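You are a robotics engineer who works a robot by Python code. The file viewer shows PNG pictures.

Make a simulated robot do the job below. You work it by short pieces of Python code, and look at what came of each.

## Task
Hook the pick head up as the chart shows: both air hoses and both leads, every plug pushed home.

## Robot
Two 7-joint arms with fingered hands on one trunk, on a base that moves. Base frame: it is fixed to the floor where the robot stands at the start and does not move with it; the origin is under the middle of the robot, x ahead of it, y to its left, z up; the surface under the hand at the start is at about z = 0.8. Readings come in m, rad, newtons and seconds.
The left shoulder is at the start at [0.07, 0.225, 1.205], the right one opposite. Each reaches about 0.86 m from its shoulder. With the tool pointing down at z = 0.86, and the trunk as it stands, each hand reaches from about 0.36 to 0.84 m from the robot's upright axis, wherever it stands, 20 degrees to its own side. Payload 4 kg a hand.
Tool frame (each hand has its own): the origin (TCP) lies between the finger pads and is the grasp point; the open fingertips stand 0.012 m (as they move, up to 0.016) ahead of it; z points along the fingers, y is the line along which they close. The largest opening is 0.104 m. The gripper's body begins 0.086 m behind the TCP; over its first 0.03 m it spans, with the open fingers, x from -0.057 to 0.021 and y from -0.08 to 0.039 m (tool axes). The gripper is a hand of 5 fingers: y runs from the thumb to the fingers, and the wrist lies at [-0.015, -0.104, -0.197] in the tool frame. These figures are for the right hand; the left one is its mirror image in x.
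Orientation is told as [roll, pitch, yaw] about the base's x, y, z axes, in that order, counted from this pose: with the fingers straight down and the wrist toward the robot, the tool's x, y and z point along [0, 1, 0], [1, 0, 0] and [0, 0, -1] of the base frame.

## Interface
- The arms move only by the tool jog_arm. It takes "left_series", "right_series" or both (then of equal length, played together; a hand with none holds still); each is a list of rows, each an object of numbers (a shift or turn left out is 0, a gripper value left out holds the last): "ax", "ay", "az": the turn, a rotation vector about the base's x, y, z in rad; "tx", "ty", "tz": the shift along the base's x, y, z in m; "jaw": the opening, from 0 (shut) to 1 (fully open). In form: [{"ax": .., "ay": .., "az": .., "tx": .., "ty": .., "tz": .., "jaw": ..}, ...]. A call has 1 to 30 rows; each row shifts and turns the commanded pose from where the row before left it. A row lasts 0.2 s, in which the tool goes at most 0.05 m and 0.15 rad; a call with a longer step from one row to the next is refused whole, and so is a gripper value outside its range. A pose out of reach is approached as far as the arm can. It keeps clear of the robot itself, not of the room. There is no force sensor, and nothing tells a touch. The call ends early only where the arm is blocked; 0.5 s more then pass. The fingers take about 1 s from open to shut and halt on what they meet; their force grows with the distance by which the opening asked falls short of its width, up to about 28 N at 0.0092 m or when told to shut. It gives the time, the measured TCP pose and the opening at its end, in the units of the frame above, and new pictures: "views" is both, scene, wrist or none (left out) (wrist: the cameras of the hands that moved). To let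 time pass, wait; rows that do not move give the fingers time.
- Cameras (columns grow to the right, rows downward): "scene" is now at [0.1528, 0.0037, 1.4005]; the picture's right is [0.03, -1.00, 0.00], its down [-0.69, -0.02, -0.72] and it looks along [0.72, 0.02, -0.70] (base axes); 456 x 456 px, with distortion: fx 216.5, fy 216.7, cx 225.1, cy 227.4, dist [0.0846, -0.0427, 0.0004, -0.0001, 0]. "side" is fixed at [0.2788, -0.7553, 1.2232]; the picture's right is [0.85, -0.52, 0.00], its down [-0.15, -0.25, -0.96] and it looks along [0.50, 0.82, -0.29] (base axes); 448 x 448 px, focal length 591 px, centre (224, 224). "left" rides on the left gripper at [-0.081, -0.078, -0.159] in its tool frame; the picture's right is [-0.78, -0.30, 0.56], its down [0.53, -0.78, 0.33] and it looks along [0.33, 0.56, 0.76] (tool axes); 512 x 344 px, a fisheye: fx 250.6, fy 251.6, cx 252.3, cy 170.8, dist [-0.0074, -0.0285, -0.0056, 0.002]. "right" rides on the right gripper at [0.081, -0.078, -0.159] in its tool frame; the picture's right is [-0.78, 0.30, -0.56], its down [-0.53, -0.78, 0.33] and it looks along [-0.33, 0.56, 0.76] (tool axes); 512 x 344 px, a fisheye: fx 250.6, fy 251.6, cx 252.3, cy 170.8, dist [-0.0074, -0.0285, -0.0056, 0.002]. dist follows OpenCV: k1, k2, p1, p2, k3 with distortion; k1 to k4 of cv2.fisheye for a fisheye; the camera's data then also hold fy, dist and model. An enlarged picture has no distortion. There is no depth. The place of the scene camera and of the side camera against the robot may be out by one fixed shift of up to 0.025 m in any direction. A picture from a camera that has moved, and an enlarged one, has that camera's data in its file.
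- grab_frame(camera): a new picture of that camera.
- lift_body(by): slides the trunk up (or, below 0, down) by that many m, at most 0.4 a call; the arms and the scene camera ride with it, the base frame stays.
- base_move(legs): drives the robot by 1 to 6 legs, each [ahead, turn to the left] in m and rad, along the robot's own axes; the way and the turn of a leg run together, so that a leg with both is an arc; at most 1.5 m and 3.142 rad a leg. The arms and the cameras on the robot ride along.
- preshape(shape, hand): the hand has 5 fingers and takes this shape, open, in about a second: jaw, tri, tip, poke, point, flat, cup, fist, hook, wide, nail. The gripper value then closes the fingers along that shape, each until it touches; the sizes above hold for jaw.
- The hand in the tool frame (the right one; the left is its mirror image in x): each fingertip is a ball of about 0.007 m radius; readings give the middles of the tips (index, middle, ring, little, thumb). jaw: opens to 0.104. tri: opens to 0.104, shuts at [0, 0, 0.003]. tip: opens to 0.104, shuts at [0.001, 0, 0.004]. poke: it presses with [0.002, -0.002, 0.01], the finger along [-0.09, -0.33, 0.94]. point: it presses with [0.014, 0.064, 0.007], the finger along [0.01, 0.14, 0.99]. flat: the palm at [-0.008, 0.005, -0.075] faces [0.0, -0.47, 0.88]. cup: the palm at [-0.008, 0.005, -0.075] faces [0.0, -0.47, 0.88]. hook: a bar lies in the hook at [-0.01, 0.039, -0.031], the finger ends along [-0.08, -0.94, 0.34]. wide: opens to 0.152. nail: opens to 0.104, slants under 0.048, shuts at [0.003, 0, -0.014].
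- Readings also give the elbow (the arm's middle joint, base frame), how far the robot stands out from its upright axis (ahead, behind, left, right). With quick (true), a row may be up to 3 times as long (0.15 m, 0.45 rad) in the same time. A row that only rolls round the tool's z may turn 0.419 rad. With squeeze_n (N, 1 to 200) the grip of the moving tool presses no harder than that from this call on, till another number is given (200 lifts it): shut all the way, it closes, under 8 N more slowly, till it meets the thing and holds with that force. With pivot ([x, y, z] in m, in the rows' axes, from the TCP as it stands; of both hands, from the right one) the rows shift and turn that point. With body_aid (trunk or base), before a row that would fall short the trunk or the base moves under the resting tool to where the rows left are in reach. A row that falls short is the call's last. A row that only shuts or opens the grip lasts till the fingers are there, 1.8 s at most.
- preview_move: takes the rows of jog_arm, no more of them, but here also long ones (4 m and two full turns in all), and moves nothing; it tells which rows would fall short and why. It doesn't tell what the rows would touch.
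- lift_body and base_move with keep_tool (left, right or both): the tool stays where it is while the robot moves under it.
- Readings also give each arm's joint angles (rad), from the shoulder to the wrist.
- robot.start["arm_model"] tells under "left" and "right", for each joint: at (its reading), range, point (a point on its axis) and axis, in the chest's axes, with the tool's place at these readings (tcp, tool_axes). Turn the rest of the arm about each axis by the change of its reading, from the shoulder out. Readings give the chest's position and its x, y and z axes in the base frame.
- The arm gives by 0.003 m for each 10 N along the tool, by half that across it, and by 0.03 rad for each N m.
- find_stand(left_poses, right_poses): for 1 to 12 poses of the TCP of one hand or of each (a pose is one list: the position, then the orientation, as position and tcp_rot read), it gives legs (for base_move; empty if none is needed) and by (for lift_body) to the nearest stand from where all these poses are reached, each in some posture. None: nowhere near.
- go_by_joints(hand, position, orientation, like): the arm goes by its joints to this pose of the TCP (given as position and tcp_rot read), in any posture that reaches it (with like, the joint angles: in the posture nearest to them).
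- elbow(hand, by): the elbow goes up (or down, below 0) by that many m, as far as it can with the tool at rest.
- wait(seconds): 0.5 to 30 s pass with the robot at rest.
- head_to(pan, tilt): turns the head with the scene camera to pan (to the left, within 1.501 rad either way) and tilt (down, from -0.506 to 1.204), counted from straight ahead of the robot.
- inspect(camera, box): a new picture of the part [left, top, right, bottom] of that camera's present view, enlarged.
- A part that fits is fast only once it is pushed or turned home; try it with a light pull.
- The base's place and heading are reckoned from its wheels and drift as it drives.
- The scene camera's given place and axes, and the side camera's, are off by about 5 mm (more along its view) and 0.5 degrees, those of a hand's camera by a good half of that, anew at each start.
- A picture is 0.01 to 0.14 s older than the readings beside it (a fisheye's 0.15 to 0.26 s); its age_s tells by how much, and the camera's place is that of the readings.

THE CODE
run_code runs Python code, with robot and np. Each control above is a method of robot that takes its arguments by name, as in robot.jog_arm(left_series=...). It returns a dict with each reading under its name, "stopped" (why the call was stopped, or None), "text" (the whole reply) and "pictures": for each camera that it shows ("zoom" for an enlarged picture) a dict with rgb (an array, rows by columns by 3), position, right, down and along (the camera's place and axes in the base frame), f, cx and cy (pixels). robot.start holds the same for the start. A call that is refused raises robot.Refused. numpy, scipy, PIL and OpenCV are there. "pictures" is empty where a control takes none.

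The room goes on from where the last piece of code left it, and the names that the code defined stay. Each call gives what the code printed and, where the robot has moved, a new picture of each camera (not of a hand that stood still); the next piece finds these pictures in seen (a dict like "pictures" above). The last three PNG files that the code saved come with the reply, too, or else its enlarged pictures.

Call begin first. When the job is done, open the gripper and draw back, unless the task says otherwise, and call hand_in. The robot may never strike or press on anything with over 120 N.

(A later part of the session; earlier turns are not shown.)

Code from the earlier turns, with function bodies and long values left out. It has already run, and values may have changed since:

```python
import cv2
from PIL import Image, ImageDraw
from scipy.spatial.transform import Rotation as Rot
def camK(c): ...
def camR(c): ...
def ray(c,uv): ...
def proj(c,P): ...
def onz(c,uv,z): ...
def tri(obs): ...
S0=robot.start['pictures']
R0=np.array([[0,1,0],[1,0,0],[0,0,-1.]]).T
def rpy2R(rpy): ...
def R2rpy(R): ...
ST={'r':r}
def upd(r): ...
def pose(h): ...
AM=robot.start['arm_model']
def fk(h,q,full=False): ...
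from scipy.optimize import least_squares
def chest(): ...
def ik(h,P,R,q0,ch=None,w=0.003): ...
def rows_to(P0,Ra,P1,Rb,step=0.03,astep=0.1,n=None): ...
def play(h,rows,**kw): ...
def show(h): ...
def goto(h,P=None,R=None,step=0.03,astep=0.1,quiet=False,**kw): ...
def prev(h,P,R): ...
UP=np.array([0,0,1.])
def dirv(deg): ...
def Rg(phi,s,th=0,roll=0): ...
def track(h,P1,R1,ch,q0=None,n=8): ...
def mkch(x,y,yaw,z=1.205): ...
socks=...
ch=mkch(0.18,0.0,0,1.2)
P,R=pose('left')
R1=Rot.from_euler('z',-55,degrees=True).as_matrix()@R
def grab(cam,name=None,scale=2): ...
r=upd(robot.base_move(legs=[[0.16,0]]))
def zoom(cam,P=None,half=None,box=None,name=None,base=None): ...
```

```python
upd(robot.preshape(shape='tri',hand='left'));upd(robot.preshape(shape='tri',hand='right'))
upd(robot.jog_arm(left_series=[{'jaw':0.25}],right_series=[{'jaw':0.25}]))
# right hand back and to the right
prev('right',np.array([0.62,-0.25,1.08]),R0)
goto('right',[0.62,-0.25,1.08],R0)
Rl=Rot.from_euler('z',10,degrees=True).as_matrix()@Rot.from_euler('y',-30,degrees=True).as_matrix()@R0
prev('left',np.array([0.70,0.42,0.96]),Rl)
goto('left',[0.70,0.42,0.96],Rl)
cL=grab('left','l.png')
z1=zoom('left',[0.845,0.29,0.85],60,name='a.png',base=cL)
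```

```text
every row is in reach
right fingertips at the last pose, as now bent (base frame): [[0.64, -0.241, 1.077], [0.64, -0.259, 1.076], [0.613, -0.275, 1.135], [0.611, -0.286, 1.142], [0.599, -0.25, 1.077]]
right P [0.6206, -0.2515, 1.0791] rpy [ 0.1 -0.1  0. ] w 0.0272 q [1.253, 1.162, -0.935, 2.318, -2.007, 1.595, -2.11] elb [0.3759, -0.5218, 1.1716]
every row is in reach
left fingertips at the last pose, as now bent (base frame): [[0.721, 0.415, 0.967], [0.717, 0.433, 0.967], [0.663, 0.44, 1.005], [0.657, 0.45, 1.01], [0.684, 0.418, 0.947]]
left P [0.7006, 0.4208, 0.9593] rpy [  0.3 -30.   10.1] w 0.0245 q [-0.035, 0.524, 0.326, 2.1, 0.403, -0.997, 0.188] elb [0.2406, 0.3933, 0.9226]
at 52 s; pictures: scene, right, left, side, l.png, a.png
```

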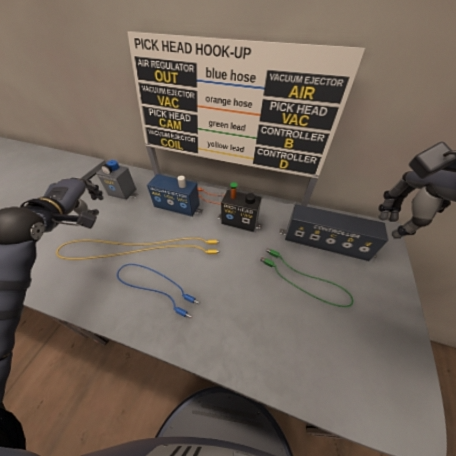

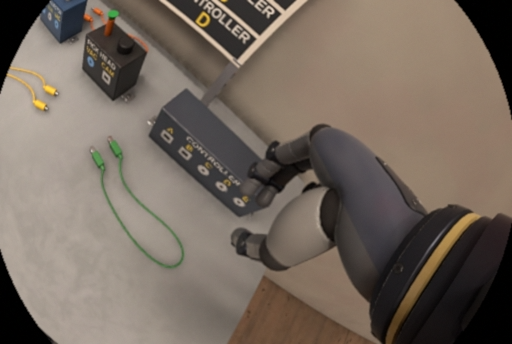

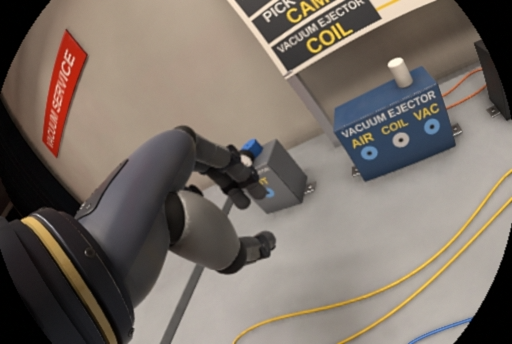

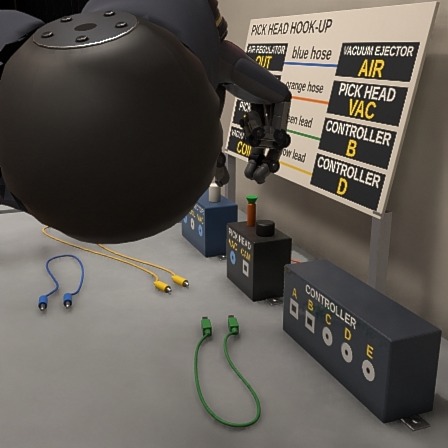

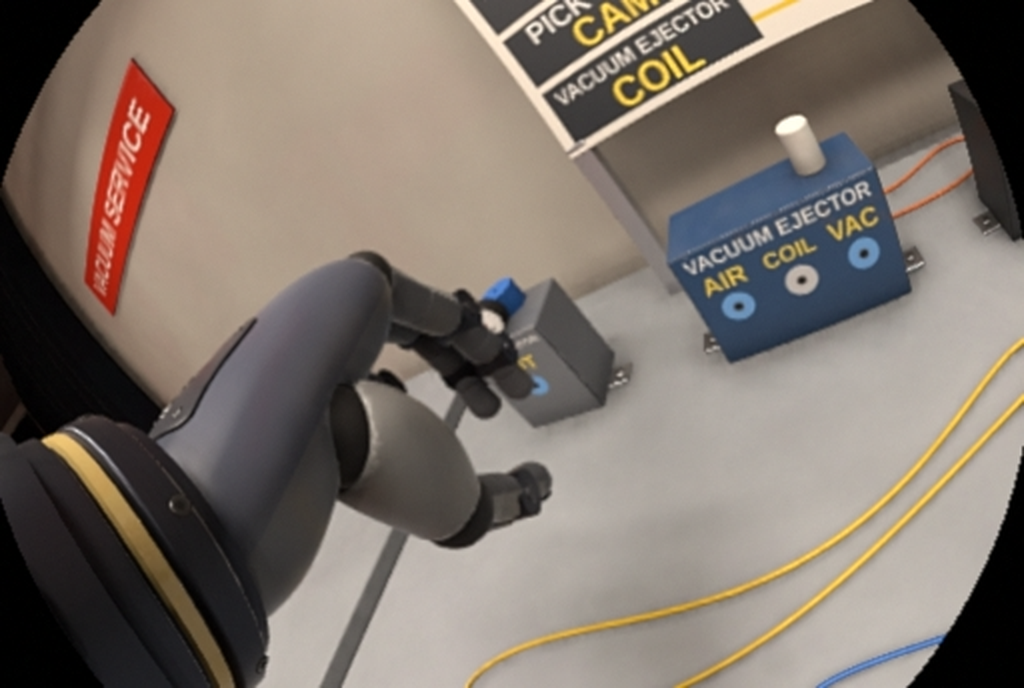

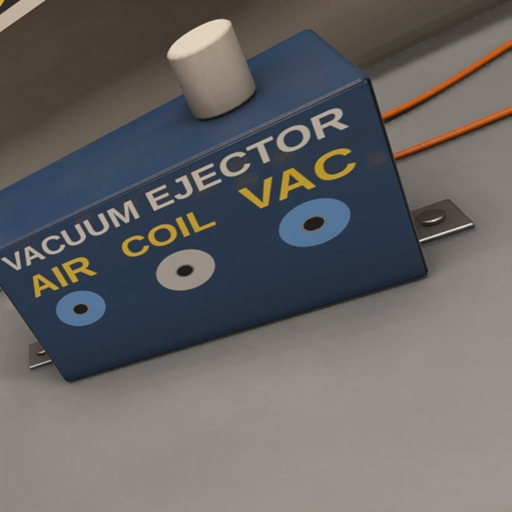

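```python
SK={'OUT':[0.893,0.526,0.85],'AIR':[0.855,0.337,0.85],'COIL':[0.847,0.29,0.85],'VAC':[0.838,0.241,0.85],'PVAC':[0.81,0.076,0.85],'CAM':[0.802,0.02,0.85]}
def holes(z,minA=8):
    g=z['rgb'].astype(float).max(axis=2)
    g=cv2.GaussianBlur(g,(0,0),0.8)
    out=[]
    for th in (45,60,75,90,110):
        n,lab,st,cen=cv2.connectedComponentsWithStats((g<th).astype(np.uint8),connectivity=4)
        for i in range(1,n):
            x,y,w,h,A=st[i]
            if A<minA or A>6000 or x<3 or y<3 or x+w>g.shape[1]-3 or y+h>g.shape[0]-3: continue
            m=(lab==i).astype(np.uint8);k=max(2,int(0.45*min(w,h)))
            d=cv2.distanceTransform(1-m,cv2.DIST_L2,3)
            ringm=(d>1.5)&(d<=1.5+k*0.8)
            rv=g[ringm];rgb=z['rgb'][ringm].astype(float).mean(0)
            if rgb[0]>rgb[2]*1.35: continue
            lo=np.percentile(g[m>0],30);hi=np.median(rv)
            if np.percentile(rv,3)<0.75*hi or hi<1.8*lo: continue
            reg=d<=2.5
            wgt=np.clip((hi-g)/(hi-lo),0,1)*reg;wgt[wgt<0.15]=0
            yy,xx=np.mgrid[:g.shape[0],:g.shape[1]]
            c=np.array([(wgt*xx).sum(),(wgt*yy).sum()])/wgt.sum()
            if all(np.linalg.norm(c-o[0])>4 for o in out): out.append((c,wgt.sum()))
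    return out
def strip(z): return {k:v for k,v in z.items() if k!='rgb'}
OBS=[];VID=[0]
def sheet(ims,name,cols=4,size=256):
    rows=(len(ims)+cols-1)//cols;S=Image.new('RGB',(cols*size,rows*size))
    for i,im in enumerate(ims):
        S.paste(im.resize((size,int(size*im.height/im.width)),Image.LANCZOS),((i%cols)*size,(i//cols)*size))
    S.save(name)
def survey(cam,names,half=None,tol=0.02,cor=lambda cam,c:c):
    base=robot.grab_frame(camera=cam)['pictures'][cam];VID[0]+=1;ims=[];res=[]
    half=half or {'scene':38,'side':38}.get(cam,43)
    for n in names:
        P=np.array(SK[n]);uv=proj(cor(cam,base),P);H,W=base['rgb'].shape[:2]
        if not(5<uv[0]<W-5 and 5<uv[1]<H-5) or (P-base['position'])@base['along']<0: continue
        z=zoom(cam,P,half,base=cor(cam,base));p=proj(cor(cam,z),P);sc=z['f']/((P-z['position'])@z['along'])
        hs=[h for h in holes(z) if np.linalg.norm(h[0]-p)<tol*sc]
        im=Image.fromarray(z['rgb']);d=ImageDraw.Draw(im);d.text((5,5),cam+' '+n,fill=(255,255,0))
        d.ellipse([p[0]-2,p[1]-2,p[0]+2,p[1]+2],outline=(255,0,0))
        if hs:
            h=min(hs,key=lambda h:np.linalg.norm(h[0]-p));c=h[0]
            o=dict(cam=cam,vid=VID[0],n=n,c=strip(z),uv=c,area=h[1]/sc**2*1e6);OBS.append(o);res.append(o)
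            d.line([c[0]-20,c[1],c[0]+20,c[1]],fill=(0,255,0),width=2);d.line([c[0],c[1]-20,c[0],c[1]+20],fill=(0,255,0),width=2)
        ims.append(im)
    return ims,res
c=robot.grab_frame(camera='scene')['pictures']['scene'];cR=robot.grab_frame(camera='right')['pictures']['right']
for n,a,b in [('A',(301,233),(166,138)),('B',(315,237),(186,153)),('C',(331,241),(204,171)),('D',(347,244),(222,187)),('E',(364,248),(241,202))]:
    SK[n]=tri([(c,a),(cR,b)])[0];print(n,SK[n])
ims=[]
ims+=survey('left',['OUT','AIR','COIL','VAC'])[0]
ims+=survey('scene',['OUT','AIR','COIL','VAC','PVAC','CAM','A','B','C','D','E'])[0]
ims+=survey('right',['VAC','PVAC','CAM','A','B','C','D'])[0]
sheet(ims,'a.png',6,200)
print(len(OBS))
for h in ['left','right']:
    P,R=pose(h);c=robot.grab_frame(camera=h)['pictures'][h]
    print(h,R.T@(c['position']-P),(R.T@camR(c)).T.ravel())
    P=np.array(robot.start[h+'_position']);R=rpy2R(robot.start[h+'_tcp_rot']);c=S0[h]
    print(h,R.T@(c['position']-P),(R.T@camR(c)).T.ravel())
```

```text
A [ 0.7736 -0.1602  0.8677]
B [ 0.7775 -0.2057  0.8541]
C [ 0.7618 -0.2479  0.8627]
D [ 0.7468 -0.2855  0.8755]
E [ 0.7408 -0.3292  0.8752]
12
left [-0.0801 -0.0793 -0.1608] [-0.7759 -0.2979  0.556   0.536  -0.7761  0.332   0.3326  0.5557  0.7619]
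left [-0.0815 -0.0767 -0.1593] [-0.7778 -0.294   0.5555  0.5322 -0.7785  0.3329  0.3345  0.5546  0.7619]
right [ 0.0801 -0.0782 -0.1591] [-0.7749  0.295  -0.5589 -0.5353 -0.7765  0.3326 -0.3359  0.5569  0.7597]
right [ 0.0799 -0.0789 -0.1595] [-0.7756  0.2959 -0.5575 -0.5346 -0.7775  0.3311 -0.3355  0.5548  0.7613]
at 52 s; pictures: a.png
```

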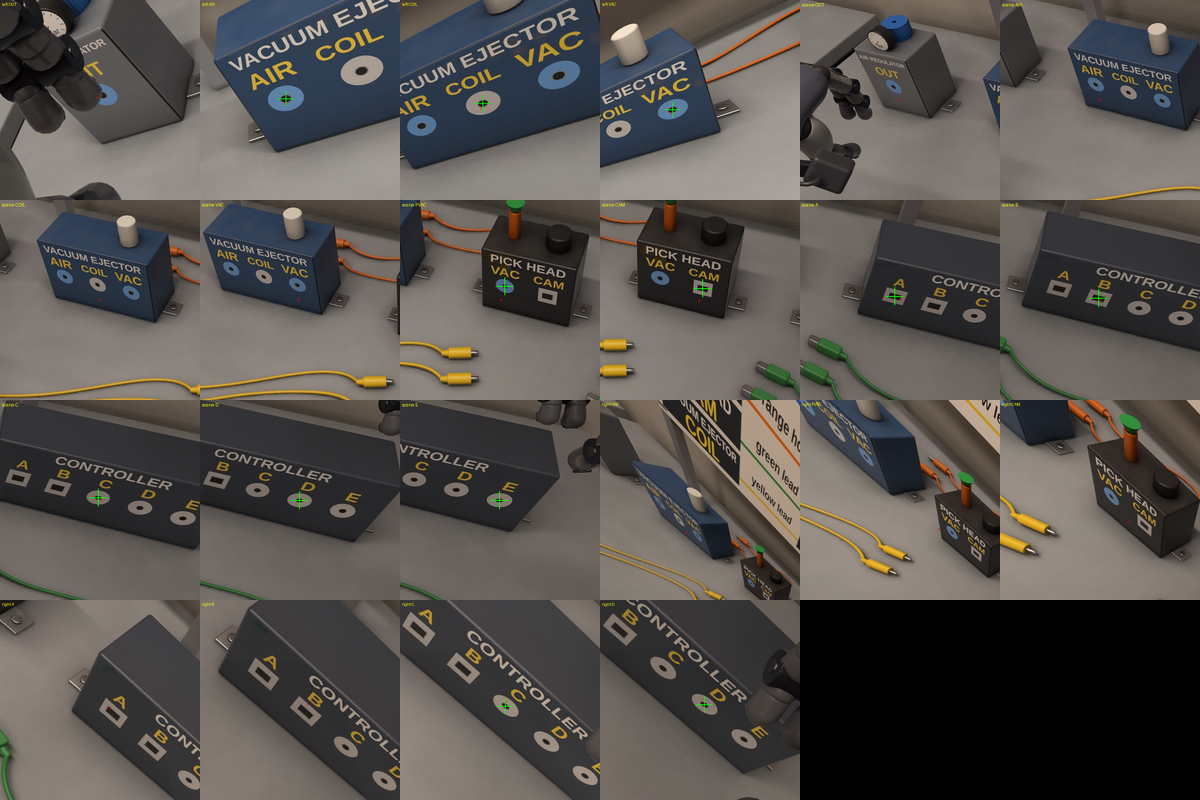

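```python
for n in SK: SK[n]=np.array(SK[n],float);SK[n][2]=0.86
SK['OUT'][0]+=0.005
for n,y in zip('ABCDE',[-0.16,-0.205,-0.25,-0.295,-0.34]): SK[n]=np.array([0.778+(y+0.16)*0.17,y,0.86])
def holes(z,minA=8):
    g=z['rgb'].astype(float).max(axis=2)
    g=cv2.GaussianBlur(g,(0,0),0.8)
    out=[]
    for th in (45,60,75,90,110):
        n,lab,st,cen=cv2.connectedComponentsWithStats((g<th).astype(np.uint8),connectivity=4)
        for i in range(1,n):
            x,y,w,h,A=st[i]
            if A<minA or A>6000 or x<12 or y<12 or x+w>g.shape[1]-12 or y+h>g.shape[0]-12: continue
            x0,y0=max(0,x-30),max(0,y-30);sl=(slice(y0,y+h+30),slice(x0,x+w+30))
            gs=g[sl];m=(lab[sl]==i).astype(np.uint8)
            k=max(1.5,0.6*cv2.distanceTransform(m,cv2.DIST_L2,3).max())
            d=cv2.distanceTransform(1-m,cv2.DIST_L2,3)
            ringm=(d>1.5)&(d<=1.5+k)
            rv=gs[ringm];rgb=z['rgb'][sl][ringm].astype(float).mean(0)
            if rgb[0]>rgb[2]*1.35: continue
            lo=np.percentile(gs[m>0],30);hi=np.median(rv)
            if np.percentile(rv,3)<0.72*hi or hi<1.8*lo: continue
            wgt=np.clip((hi-gs)/(hi-lo),0,1)*(d<=2.5);wgt[wgt<0.15]=0
            yy,xx=np.mgrid[:gs.shape[0],:gs.shape[1]]
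            c=np.array([(wgt*xx).sum(),(wgt*yy).sum()])/wgt.sum()+[x0,y0]
            if all(np.linalg.norm(c-o[0])>4 for o in out): out.append((c,wgt.sum()))
    return out
def RZ(d): return Rot.from_euler('z',d,degrees=True).as_matrix()
def RY(d): return Rot.from_euler('y',d,degrees=True).as_matrix()
def RX(d): return Rot.from_euler('x',d,degrees=True).as_matrix()
OBS.clear();ims=[];REL=[]
def logrel(h):
    P,R=pose(h);c=robot.grab_frame(camera=h)['pictures'][h];REL.append((h,P,R,strip(c)))
ims+=survey('scene',list(SK),tol=0.023)[0]
ims+=survey('right',['PVAC','CAM','A','B','C','D'])[0];logrel('right')
ims+=survey('left',['AIR','COIL','VAC'])[0];logrel('left')
goto('left',[0.72,0.60,0.99],RZ(15)@RY(-25)@R0)
ims+=survey('left',['OUT','AIR','COIL','VAC'])[0];logrel('left')
goto('left',[0.72,0.48,0.97],RZ(55)@RY(-25)@R0)
ims+=survey('left',['OUT','AIR','COIL','VAC'])[0];logrel('left')
goto('left',[0.70,0.26,0.99],RZ(10)@RY(-25)@R0)
ims+=survey('left',['AIR','COIL','VAC','PVAC','CAM'])[0];logrel('left')
sheet(ims,'a.png',7,180);print(len(OBS))
```

```text
left P [0.7201, 0.5995, 0.9919] rpy [ -0.4 -24.8  15. ] w 0.0245 q [0.126, 0.84, 0.449, 1.616, 0.803, -0.974, -0.035] elb [0.276, 0.471, 0.9955]
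left P [0.7201, 0.4804, 0.9701] rpy [  0.2 -24.9  55. ] w 0.0245 q [0.335, 0.387, 0.087, 1.904, -0.424, -1.506, 0.728] elb [0.353, 0.3474, 0.9198]
left P [0.6998, 0.2594, 0.9893] rpy [  0.1 -25.4  10.2] w 0.0245 q [0.213, 0.375, -0.129, 2.293, -0.01, -1.433, 0.452] elb [0.3186, 0.3406, 0.9082]
28
at 58 s; pictures: scene, left, side, a.png
```

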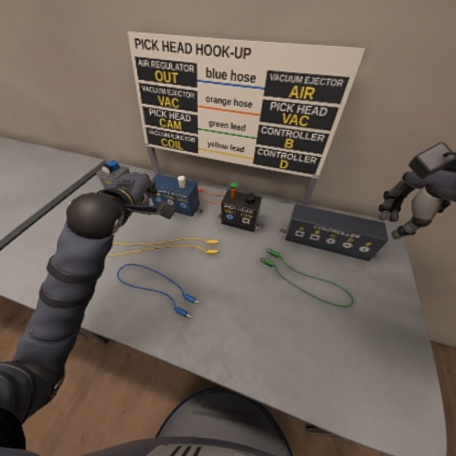

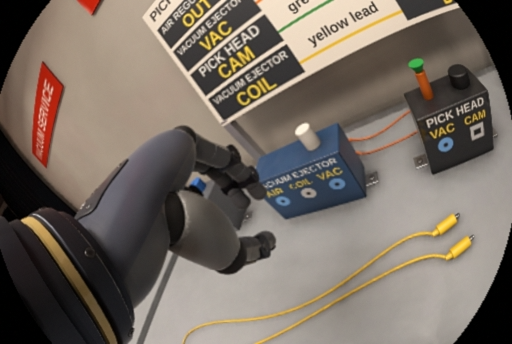

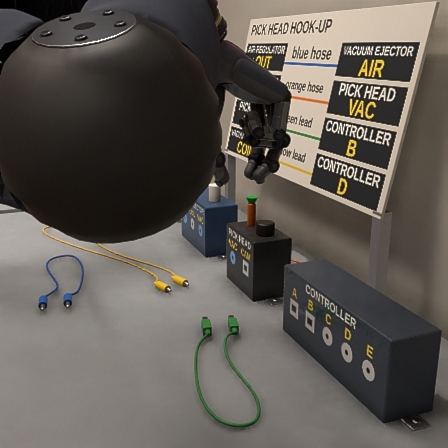

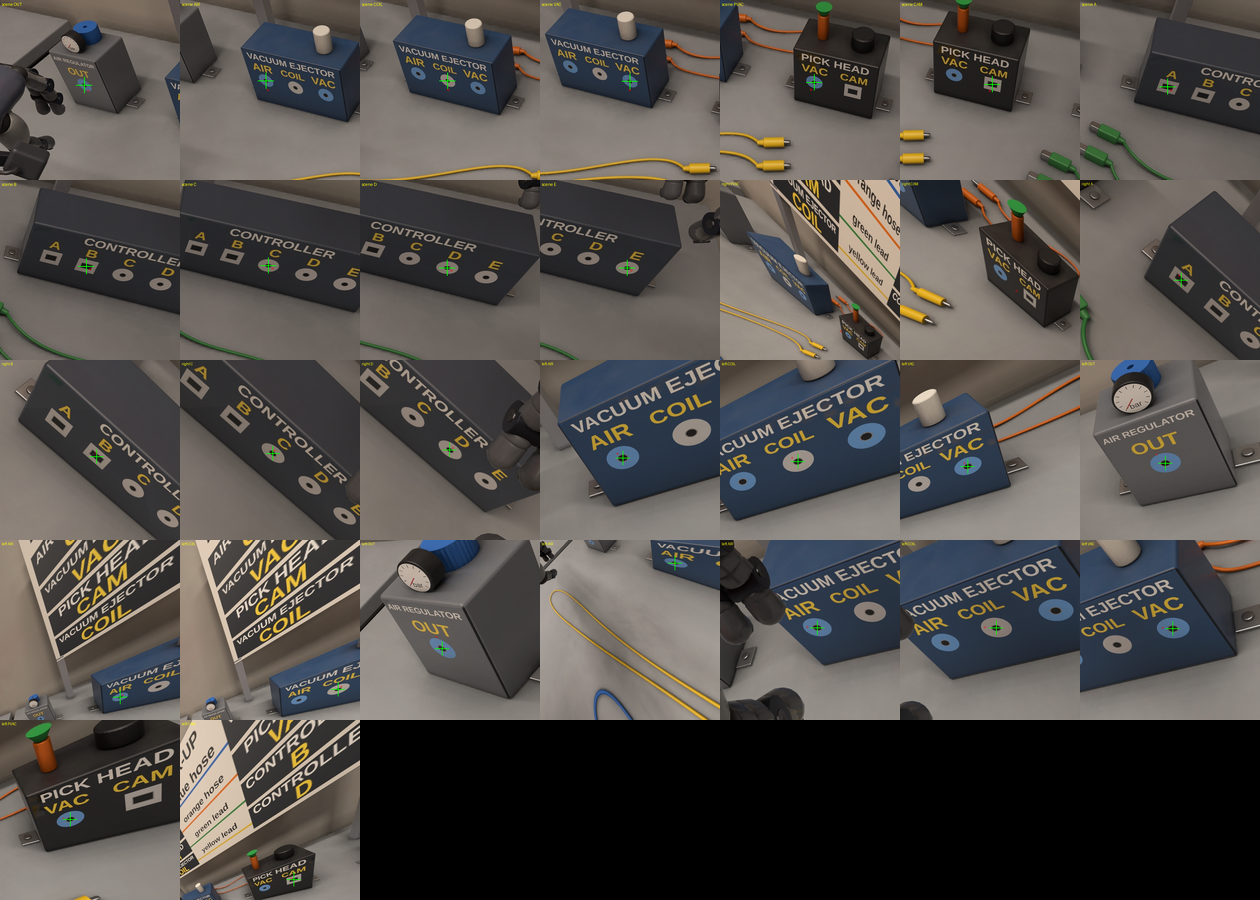

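```python
ims=[]
goto('left',[0.66,0.42,1.05],RZ(0)@RY(-15)@R0)
ims+=survey('left',['AIR','COIL','VAC','PVAC'])[0];logrel('left')
goto('right',[0.64,-0.36,1.0],RZ(-25)@RY(-25)@R0)
ims+=survey('right',['A','B','C','D','E'])[0];logrel('right')
goto('right',[0.64,-0.22,0.98],RZ(-60)@RY(-25)@R0)
ims+=survey('right',['A','B','C','D','E'])[0];logrel('right')
goto('right',[0.68,-0.10,0.99],RZ(-25)@RY(-25)@R0)
ims+=survey('right',['PVAC','CAM','A','B'])[0];logrel('right')
ims+=survey('side',list(SK),tol=0.022)[0]
goto('right',[0.68,0.05,1.0],RZ(10)@RY(-30)@R0)
ims+=survey('right',['AIR','COIL','VAC','PVAC','CAM'])[0];logrel('right')
sheet(ims,'a.png',7,180);print(len(OBS))
```

```text
left P [0.6615, 0.4217, 1.049] rpy [ -0.3 -14.8   0. ] w 0.0245 q [0.23, 0.742, 0.419, 2.117, 0.831, -1.566, 0.099] elb [0.305, 0.4526, 0.9778]
right P [0.6383, -0.3528, 1.0041] rpy [ -0.2 -23.6 -23.4] w 0.0272 q [1.035, 1.419, -1.271, 2.442, -2.862, 1.408, -1.564] elb [0.2946, -0.5488, 1.1741]
right P [0.6398, -0.2196, 0.9809] rpy [ -0.3 -25.2 -59.9] w 0.0272 q [1.845, 0.394, -2.175, 2.103, -2.04, 2.014, -0.433] elb [0.5355, -0.3414, 1.2773]
right P [0.6804, -0.1004, 0.99] rpy [ -0.5 -24.7 -24.7] w 0.0272 q [1.937, 0.236, -2.203, 2.128, -2.325, 1.703, -0.723] elb [0.5419, -0.2871, 1.311]
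right P [0.6802, 0.0512, 0.9983] rpy [  0.2 -30.    9.6] w 0.0272 q [1.913, 0.086, -2.176, 2.075, -2.693, 1.419, -0.915] elb [0.5481, -0.2392, 1.3057]
61
at 67 s; pictures: scene, right, left, side, a.png
```

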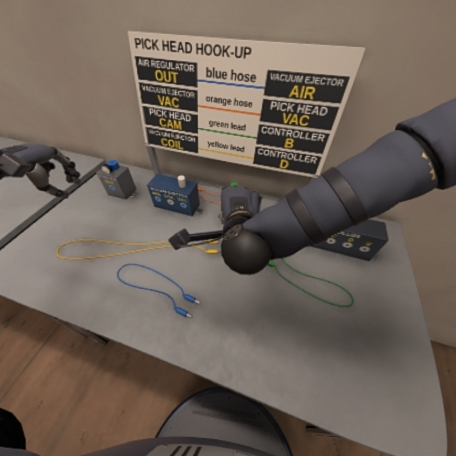

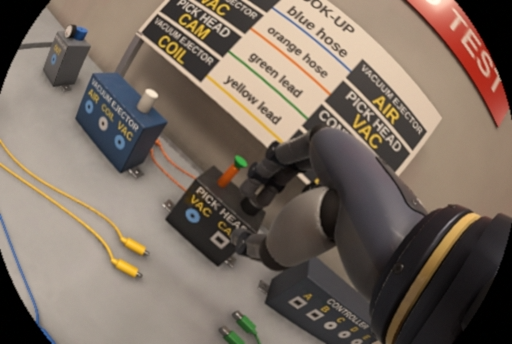

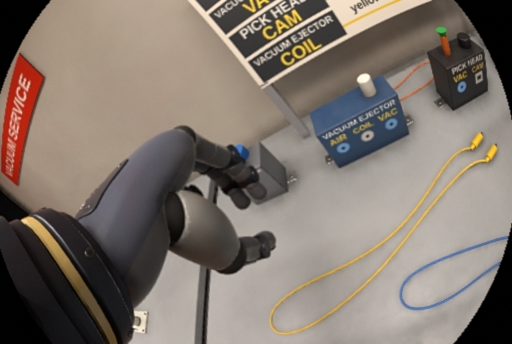

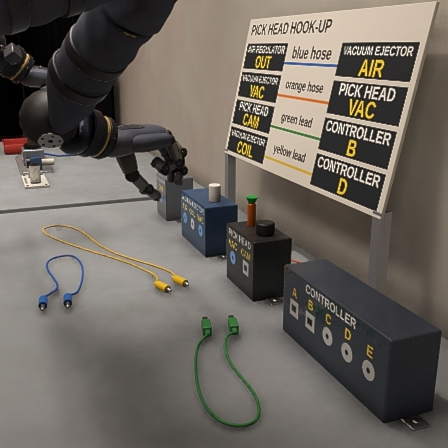

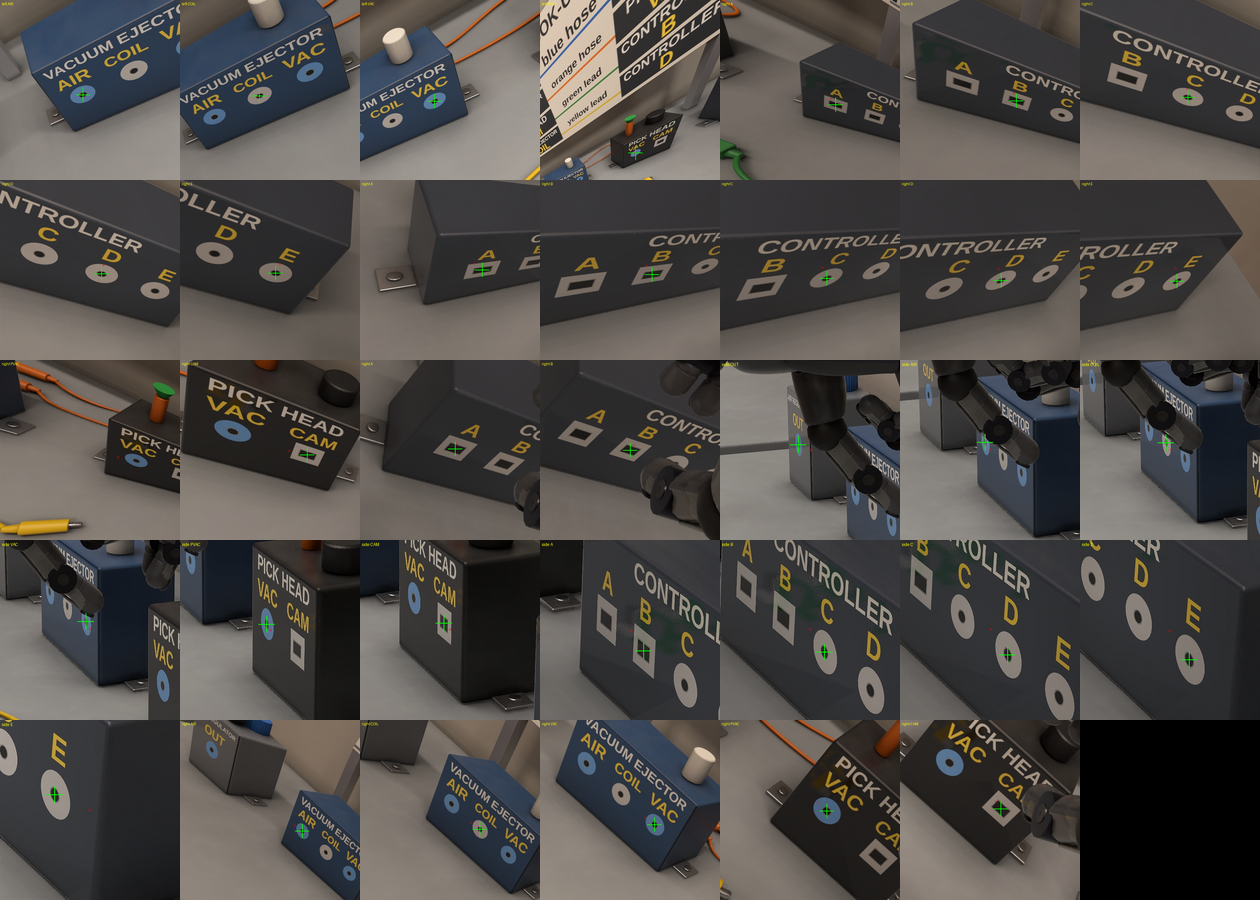

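```python
for o in OBS:
    if o['cam']=='side' and o['n'] in list('ABCD') and not o.get('fixed'):
        o['n']='BCDE'['ABCD'.index(o['n'])];o['fixed']=1
CAMS=['left','right','scene','side'];CAL={k:np.zeros(6) for k in CAMS}
def orth(R):
    U,_,Vt=np.linalg.svd(R);return U@Vt
def applyc(c,x):
    R=orth(camR(c));d=dict(c);R2=R@Rot.from_rotvec(x[3:]).as_matrix()
    d['position']=np.array(c['position'])+R@x[:3];d['right'],d['down'],d['along']=R2.T
    return d
def cor(cam,c): return applyc(c,CAL[cam])
def BA(obs,sv=(0.0003,0.0005),verbose=True):
    names=sorted({o['n'] for o in obs});vids=sorted({o['vid'] for o in obs})
    x0=np.r_[np.concatenate([SK[n] for n in names]),np.concatenate([CAL[k] for k in CAMS]),np.zeros(6*len(vids))]
    N=len(names)
    pre=[]
    for o in obs:
        c=o['c'];n=np.array([(o['uv'][0]-c['cx'])/c['f'],(o['uv'][1]-c['cy'])/c['f'],1]);pre.append((orth(camR(c)),np.array(c['position']),n/np.linalg.norm(n)))
    def res(x,raw=False):
        P=x[:3*N].reshape(-1,3);C=x[3*N:3*N+24].reshape(4,6);V=x[3*N+24:].reshape(-1,6);out=[]
        D=np.array([C[CAMS.index(o['cam'])]+V[vids.index(o['vid'])] for o in obs]);RR=Rot.from_rotvec(D[:,3:]).as_matrix()
        for o,(R,p,n),d,Rd in zip(obs,pre,D,RR):
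            q=Rd.T@(R.T@(P[names.index(o['n'])]-p)-d[:3])
            out.append(q-n*(q@n))
        out=np.array(out)
        if raw: return out
        pr=np.r_[(C/np.array([[.003]*3+[.005]*3]*2+[[.015]*3+[.009]*3]*2)).ravel(),(V/np.array([sv[0]]*3+[sv[1]]*3)).ravel()]
        return np.r_[out.ravel()/0.0002,pr]
    s=least_squares(res,x0,loss='soft_l1',f_scale=2,x_scale=0.001,max_nfev=40)
    e=np.linalg.norm(res(s.x,True),axis=1)
    for i,n in enumerate(names): SK[n]=s.x[3*i:3*i+3].copy()
    for i,k in enumerate(CAMS): CAL[k]=s.x[3*N+6*i:3*N+6*i+6].copy()
    if verbose:
        for n in SK: print(n,SK[n],'area',np.round([o['area'] for o in obs if o['n']==n]))
        for k in CAMS: print(k,CAL[k])
        print('err mm',(e*1000).round(2));print((s.x[3*N+24:].reshape(-1,6)*1000).round(1))
    return s
s=BA(OBS)
for h,P,R,c in REL: print(h,(R.T@(c['position']-P)),Rot.from_matrix(R.T@orth(camR(c))).as_rotvec())
```

```text
OUT [0.8941 0.5224 0.8454] area [20. 33. 17.  8.]
AIR [0.8621 0.3355 0.8446] area [21. 34. 36. 30. 23. 28. 10. 27.]
COIL [0.8534 0.2861 0.8444] area [19. 33. 42. 22. 25. 10. 24.]
VAC [0.8447 0.2367 0.8442] area [22. 41. 27. 30. 12. 29.]
PVAC [0.8148 0.0666 0.8438] area [25. 38. 35. 13. 30.]
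CAM [0.8052 0.0111 0.8437] area [ 85. 124.  88.  48.  91.]
A [ 0.7748 -0.1592  0.8442] area [ 90.  62. 106.  76.  72.]
B [ 0.7667 -0.2037  0.8443] area [92. 61. 98. 67. 68. 65.]
C [ 0.7584 -0.2482  0.8445] area [25. 16. 25. 16. 19.]
D [ 0.7502 -0.2925  0.8447] area [26. 16. 24. 13. 21.]
E [ 0.742  -0.3368  0.8449] area [26. 23. 12. 22. 19.]
left [ 0.0028  0.0031 -0.0004  0.0009 -0.0015  0.0026]
right [-0.0041  0.005  -0.0039 -0.0006 -0.0045  0.0002]
scene [ 0.0056  0.0162  0.0154 -0.0036  0.0004 -0.0026]
side [ 0.0163  0.0274  0.0131  0.0047 -0.004   0.0018]
err mm [0.14 0.1  0.24 0.   0.11 0.04 0.14 0.24 0.04 0.09 0.2  0.04 0.01 0.1
 0.15 0.03 0.04 0.03 0.15 0.08 0.2  0.22 0.31 0.19 0.02 0.17 0.23 0.18
 0.12 0.18 0.02 0.14 0.19 0.11 0.03 0.05 0.07 0.37 0.18 0.03 0.19 0.48
 0.15 0.08 0.26 0.03 0.07 0.12 0.04 0.09 0.05 0.12 0.02 0.01 0.05 0.05
 0.14 0.   0.08 0.09 0.25]
[[ 0.   0.   0.  -0.   0.  -0. ]
 [-0.7 -0.  -0.1  0.  -0.7  0.1]
 [-0.1 -0.1  0.1  0.1 -0.1 -0. ]
 [ 0.  -0.3  0.1  0.  -0.  -0.4]
 [-0.1  0.1  0.1  0.2 -0.1  0.2]
 [ 0.2 -0.2 -0.5  0.4  0.3  0.2]
 [-0.   0.6  0.1 -0.8 -0.1  0.1]
 [ 0.7 -0.4  0.5  0.2  0.7  0.3]
 [-0.3 -0.1 -0.2  0.5 -0.3 -0.2]
 [-0.2  1.  -0.4 -0.7 -0.2 -0. ]
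 [ 0.   0.   0.   0.  -0.   0. ]
 [ 0.5  0.   0.2 -0.1  0.6 -0.2]]
right [ 0.0801 -0.0782 -0.1591] [-0.6771  0.673   2.5055]
left [-0.0801 -0.0793 -0.1608] [-0.6718 -0.6712 -2.5055]
left [-0.0795 -0.078  -0.1575] [-0.6719 -0.6731 -2.5057]
left [-0.0811 -0.0767 -0.1585] [-0.6762 -0.6731 -2.5047]
left [-0.0786 -0.0776 -0.1584] [-0.6697 -0.6692 -2.5075]
left [-0.08   -0.0778 -0.1607] [-0.6731 -0.6723 -2.5071]
right [ 0.0797 -0.077  -0.1586] [-0.6738  0.6705  2.5062]
right [ 0.0802 -0.0768 -0.1581] [-0.675   0.6686  2.5077]
right [ 0.0795 -0.0772 -0.1593] [-0.6731  0.6735  2.5072]
right [ 0.0793 -0.0786 -0.1586] [-0.6713  0.6721  2.5083]
at 67 s; pictures: none, as the robot has not moved
```

```python
PHI=-10.1
goto('right',[0.66,-0.15,1.02],RZ(10)@RY(-25)@R0)
r=upd(robot.elbow(hand='right',by=-0.3));show('right')
c=cor('scene',robot.grab_frame(camera='scene')['pictures']['scene'])
for n,uv in [('b1',(189,298)),('b1t',(198,302)),('b2',(181,311)),('b2t',(191,316))]: print(n,onz(c,uv,0.803))
Rl=Rg(-105,-1,5)
prev('left',np.array([0.56,0.20,0.92]),Rl)
q,e=track('left',np.array([0.545,0.14,0.81]),Rl,chest(),np.array(ST['r']['left_joint angles']));print(q,e,fk('left',q,True)[2][3]+chest()[0])
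q,e=track('left',np.array([0.505,0.15,0.81]),Rl,chest(),np.array(ST['r']['left_joint angles']));print(q,e,fk('left',q,True)[2][3]+chest()[0])
```

```text
right P [0.66, -0.1496, 1.0209] rpy [  0.6 -25.2  10.2] w 0.0272 q [1.883, 0.951, -2.145, 2.429, -2.873, 1.15, -1.381] elb [0.4312, -0.4864, 1.2642]
right P [0.6608, -0.1528, 1.0224] rpy [  0.3 -25.   10.1] w 0.0272 q [0.569, 0.78, -0.66, 2.431, -2.857, 1.415, -2.272] elb [0.3779, -0.4509, 1.0085]
b1 [0.5366 0.1388 0.803 ]
b1t [0.5295 0.1124 0.803 ]
b2 [0.5005 0.1501 0.803 ]
b2t [0.4921 0.1215 0.803 ]
every row is in reach
left fingertips at the last pose, as now bent (base frame): [[0.576, 0.185, 0.918], [0.581, 0.202, 0.916], [0.56, 0.23, 0.974], [0.562, 0.241, 0.98], [0.539, 0.205, 0.918]]
[-0.2021  0.3116 -0.273   2.3007  0.2156 -1.3524  0.2133] 9.643541274358096e-06 [0.1892 0.3199 0.8934]
[-0.3615  0.3051 -0.2164  2.4008  0.2015 -1.3151  0.1672] 1.197783172301132e-05 [0.1402 0.3189 0.9041]
at 72 s; pictures: scene, right, side
```

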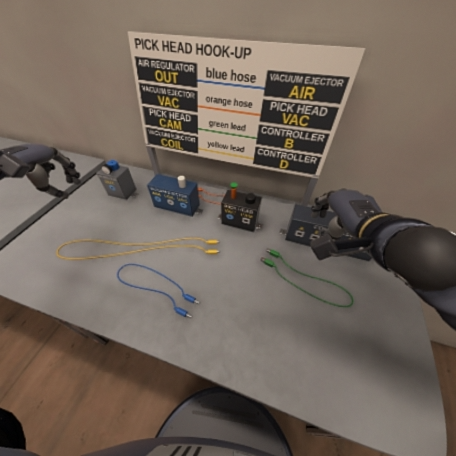

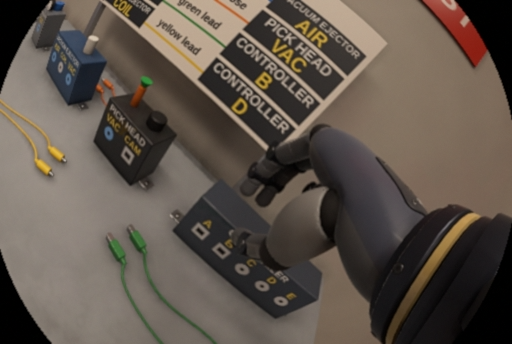

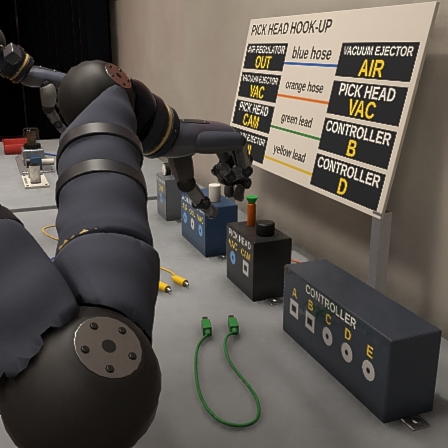

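```python
goto('right',[0.60,-0.25,1.12],R0)
P=np.array([0.58,-0.36,1.12])
q,e=ik('right',P,R0,np.array([0.5,1.0,0,2.1,1.0,-1.6,0.5]));print(q,e)
r=upd(robot.go_by_joints(hand='right',position=P.tolist(),orientation=[0,0,0],like=q.tolist()));show('right');print(r['text'][:300])
```

```text
right P [0.5999, -0.247, 1.1182] rpy [-0.1  0.2 -0.1] w 0.0273 q [1.183, 1.059, -0.66, 2.34, -1.93, 1.831, -2.129] elb [0.3995, -0.5065, 1.1557]
[ 0.5261  1.1377  0.1468  2.2776  1.2446 -1.8555  0.6007] 2.0462184705527055e-05
right P [0.5812, -0.3588, 1.1191] rpy [0.1 0.2 0.1] w 0.0273 q [0.393, 1.377, 0.14, 2.278, 1.354, -1.602, 0.665] elb [0.2757, -0.5506, 1.1588]
time_s: 78.8
left_position: [0.6617, 0.4212, 1.0488]
left_tcp_rot: [-0.005, -0.261, 0.002]
left_grip_width: 0.0245
left_shape: tri
left_fingertips: [[-0.0091, 0.0206, 0.0042], [0.0089, 0.0197, 0.0042], [0.0246, -0.0073, -0.0551], [0.0359, -0.0073, -0.0627], [0.0002, -0.0218, 0.0031]]
left_joint angl
at 79 s; pictures: scene, right, side
```

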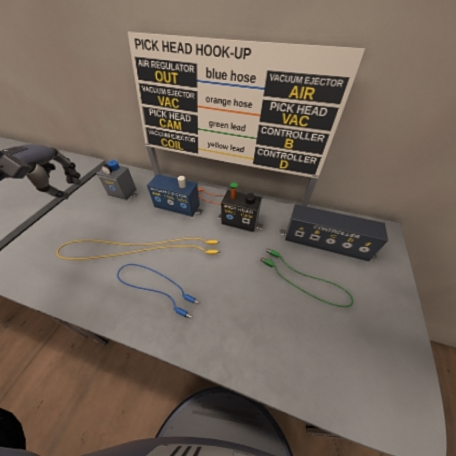

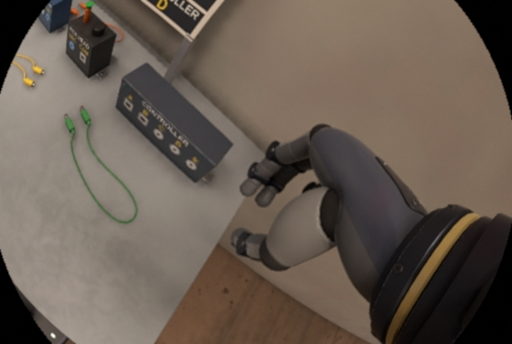

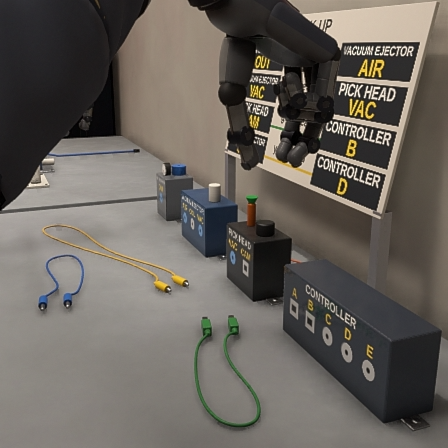

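```python
def zc(cam,P,half=None,name=None):
    base=robot.grab_frame(camera=cam)['pictures'][cam]
    half=half or {'scene':38,'side':38}.get(cam,43)
    z=cor(cam,zoom(cam,P,half,base=cor(cam,base)));z['cam']=cam
    if name: Image.fromarray(z['rgb']).resize((z['rgb'].shape[1]*2,z['rgb'].shape[0]*2),Image.LANCZOS).save(name)
    return z
Pb=np.array([0.52,0.14,0.803])
va=zc('scene',Pb,name='a.png');vb=zc('side',Pb,name='b.png')
goto('left',[0.54,0.22,0.90],Rl)
vc=zc('left',Pb,name='c.png')
```

```text
left P [0.5381, 0.2186, 0.9012] rpy [ -4.8   0.1 -15.1] w 0.0245 q [-0.133, 0.501, 0.033, 2.485, 0.593, -1.59, 0.223] elb [0.2147, 0.3837, 0.9174]
at 81 s; pictures: scene, left, side, a.png, b.png, c.png
```

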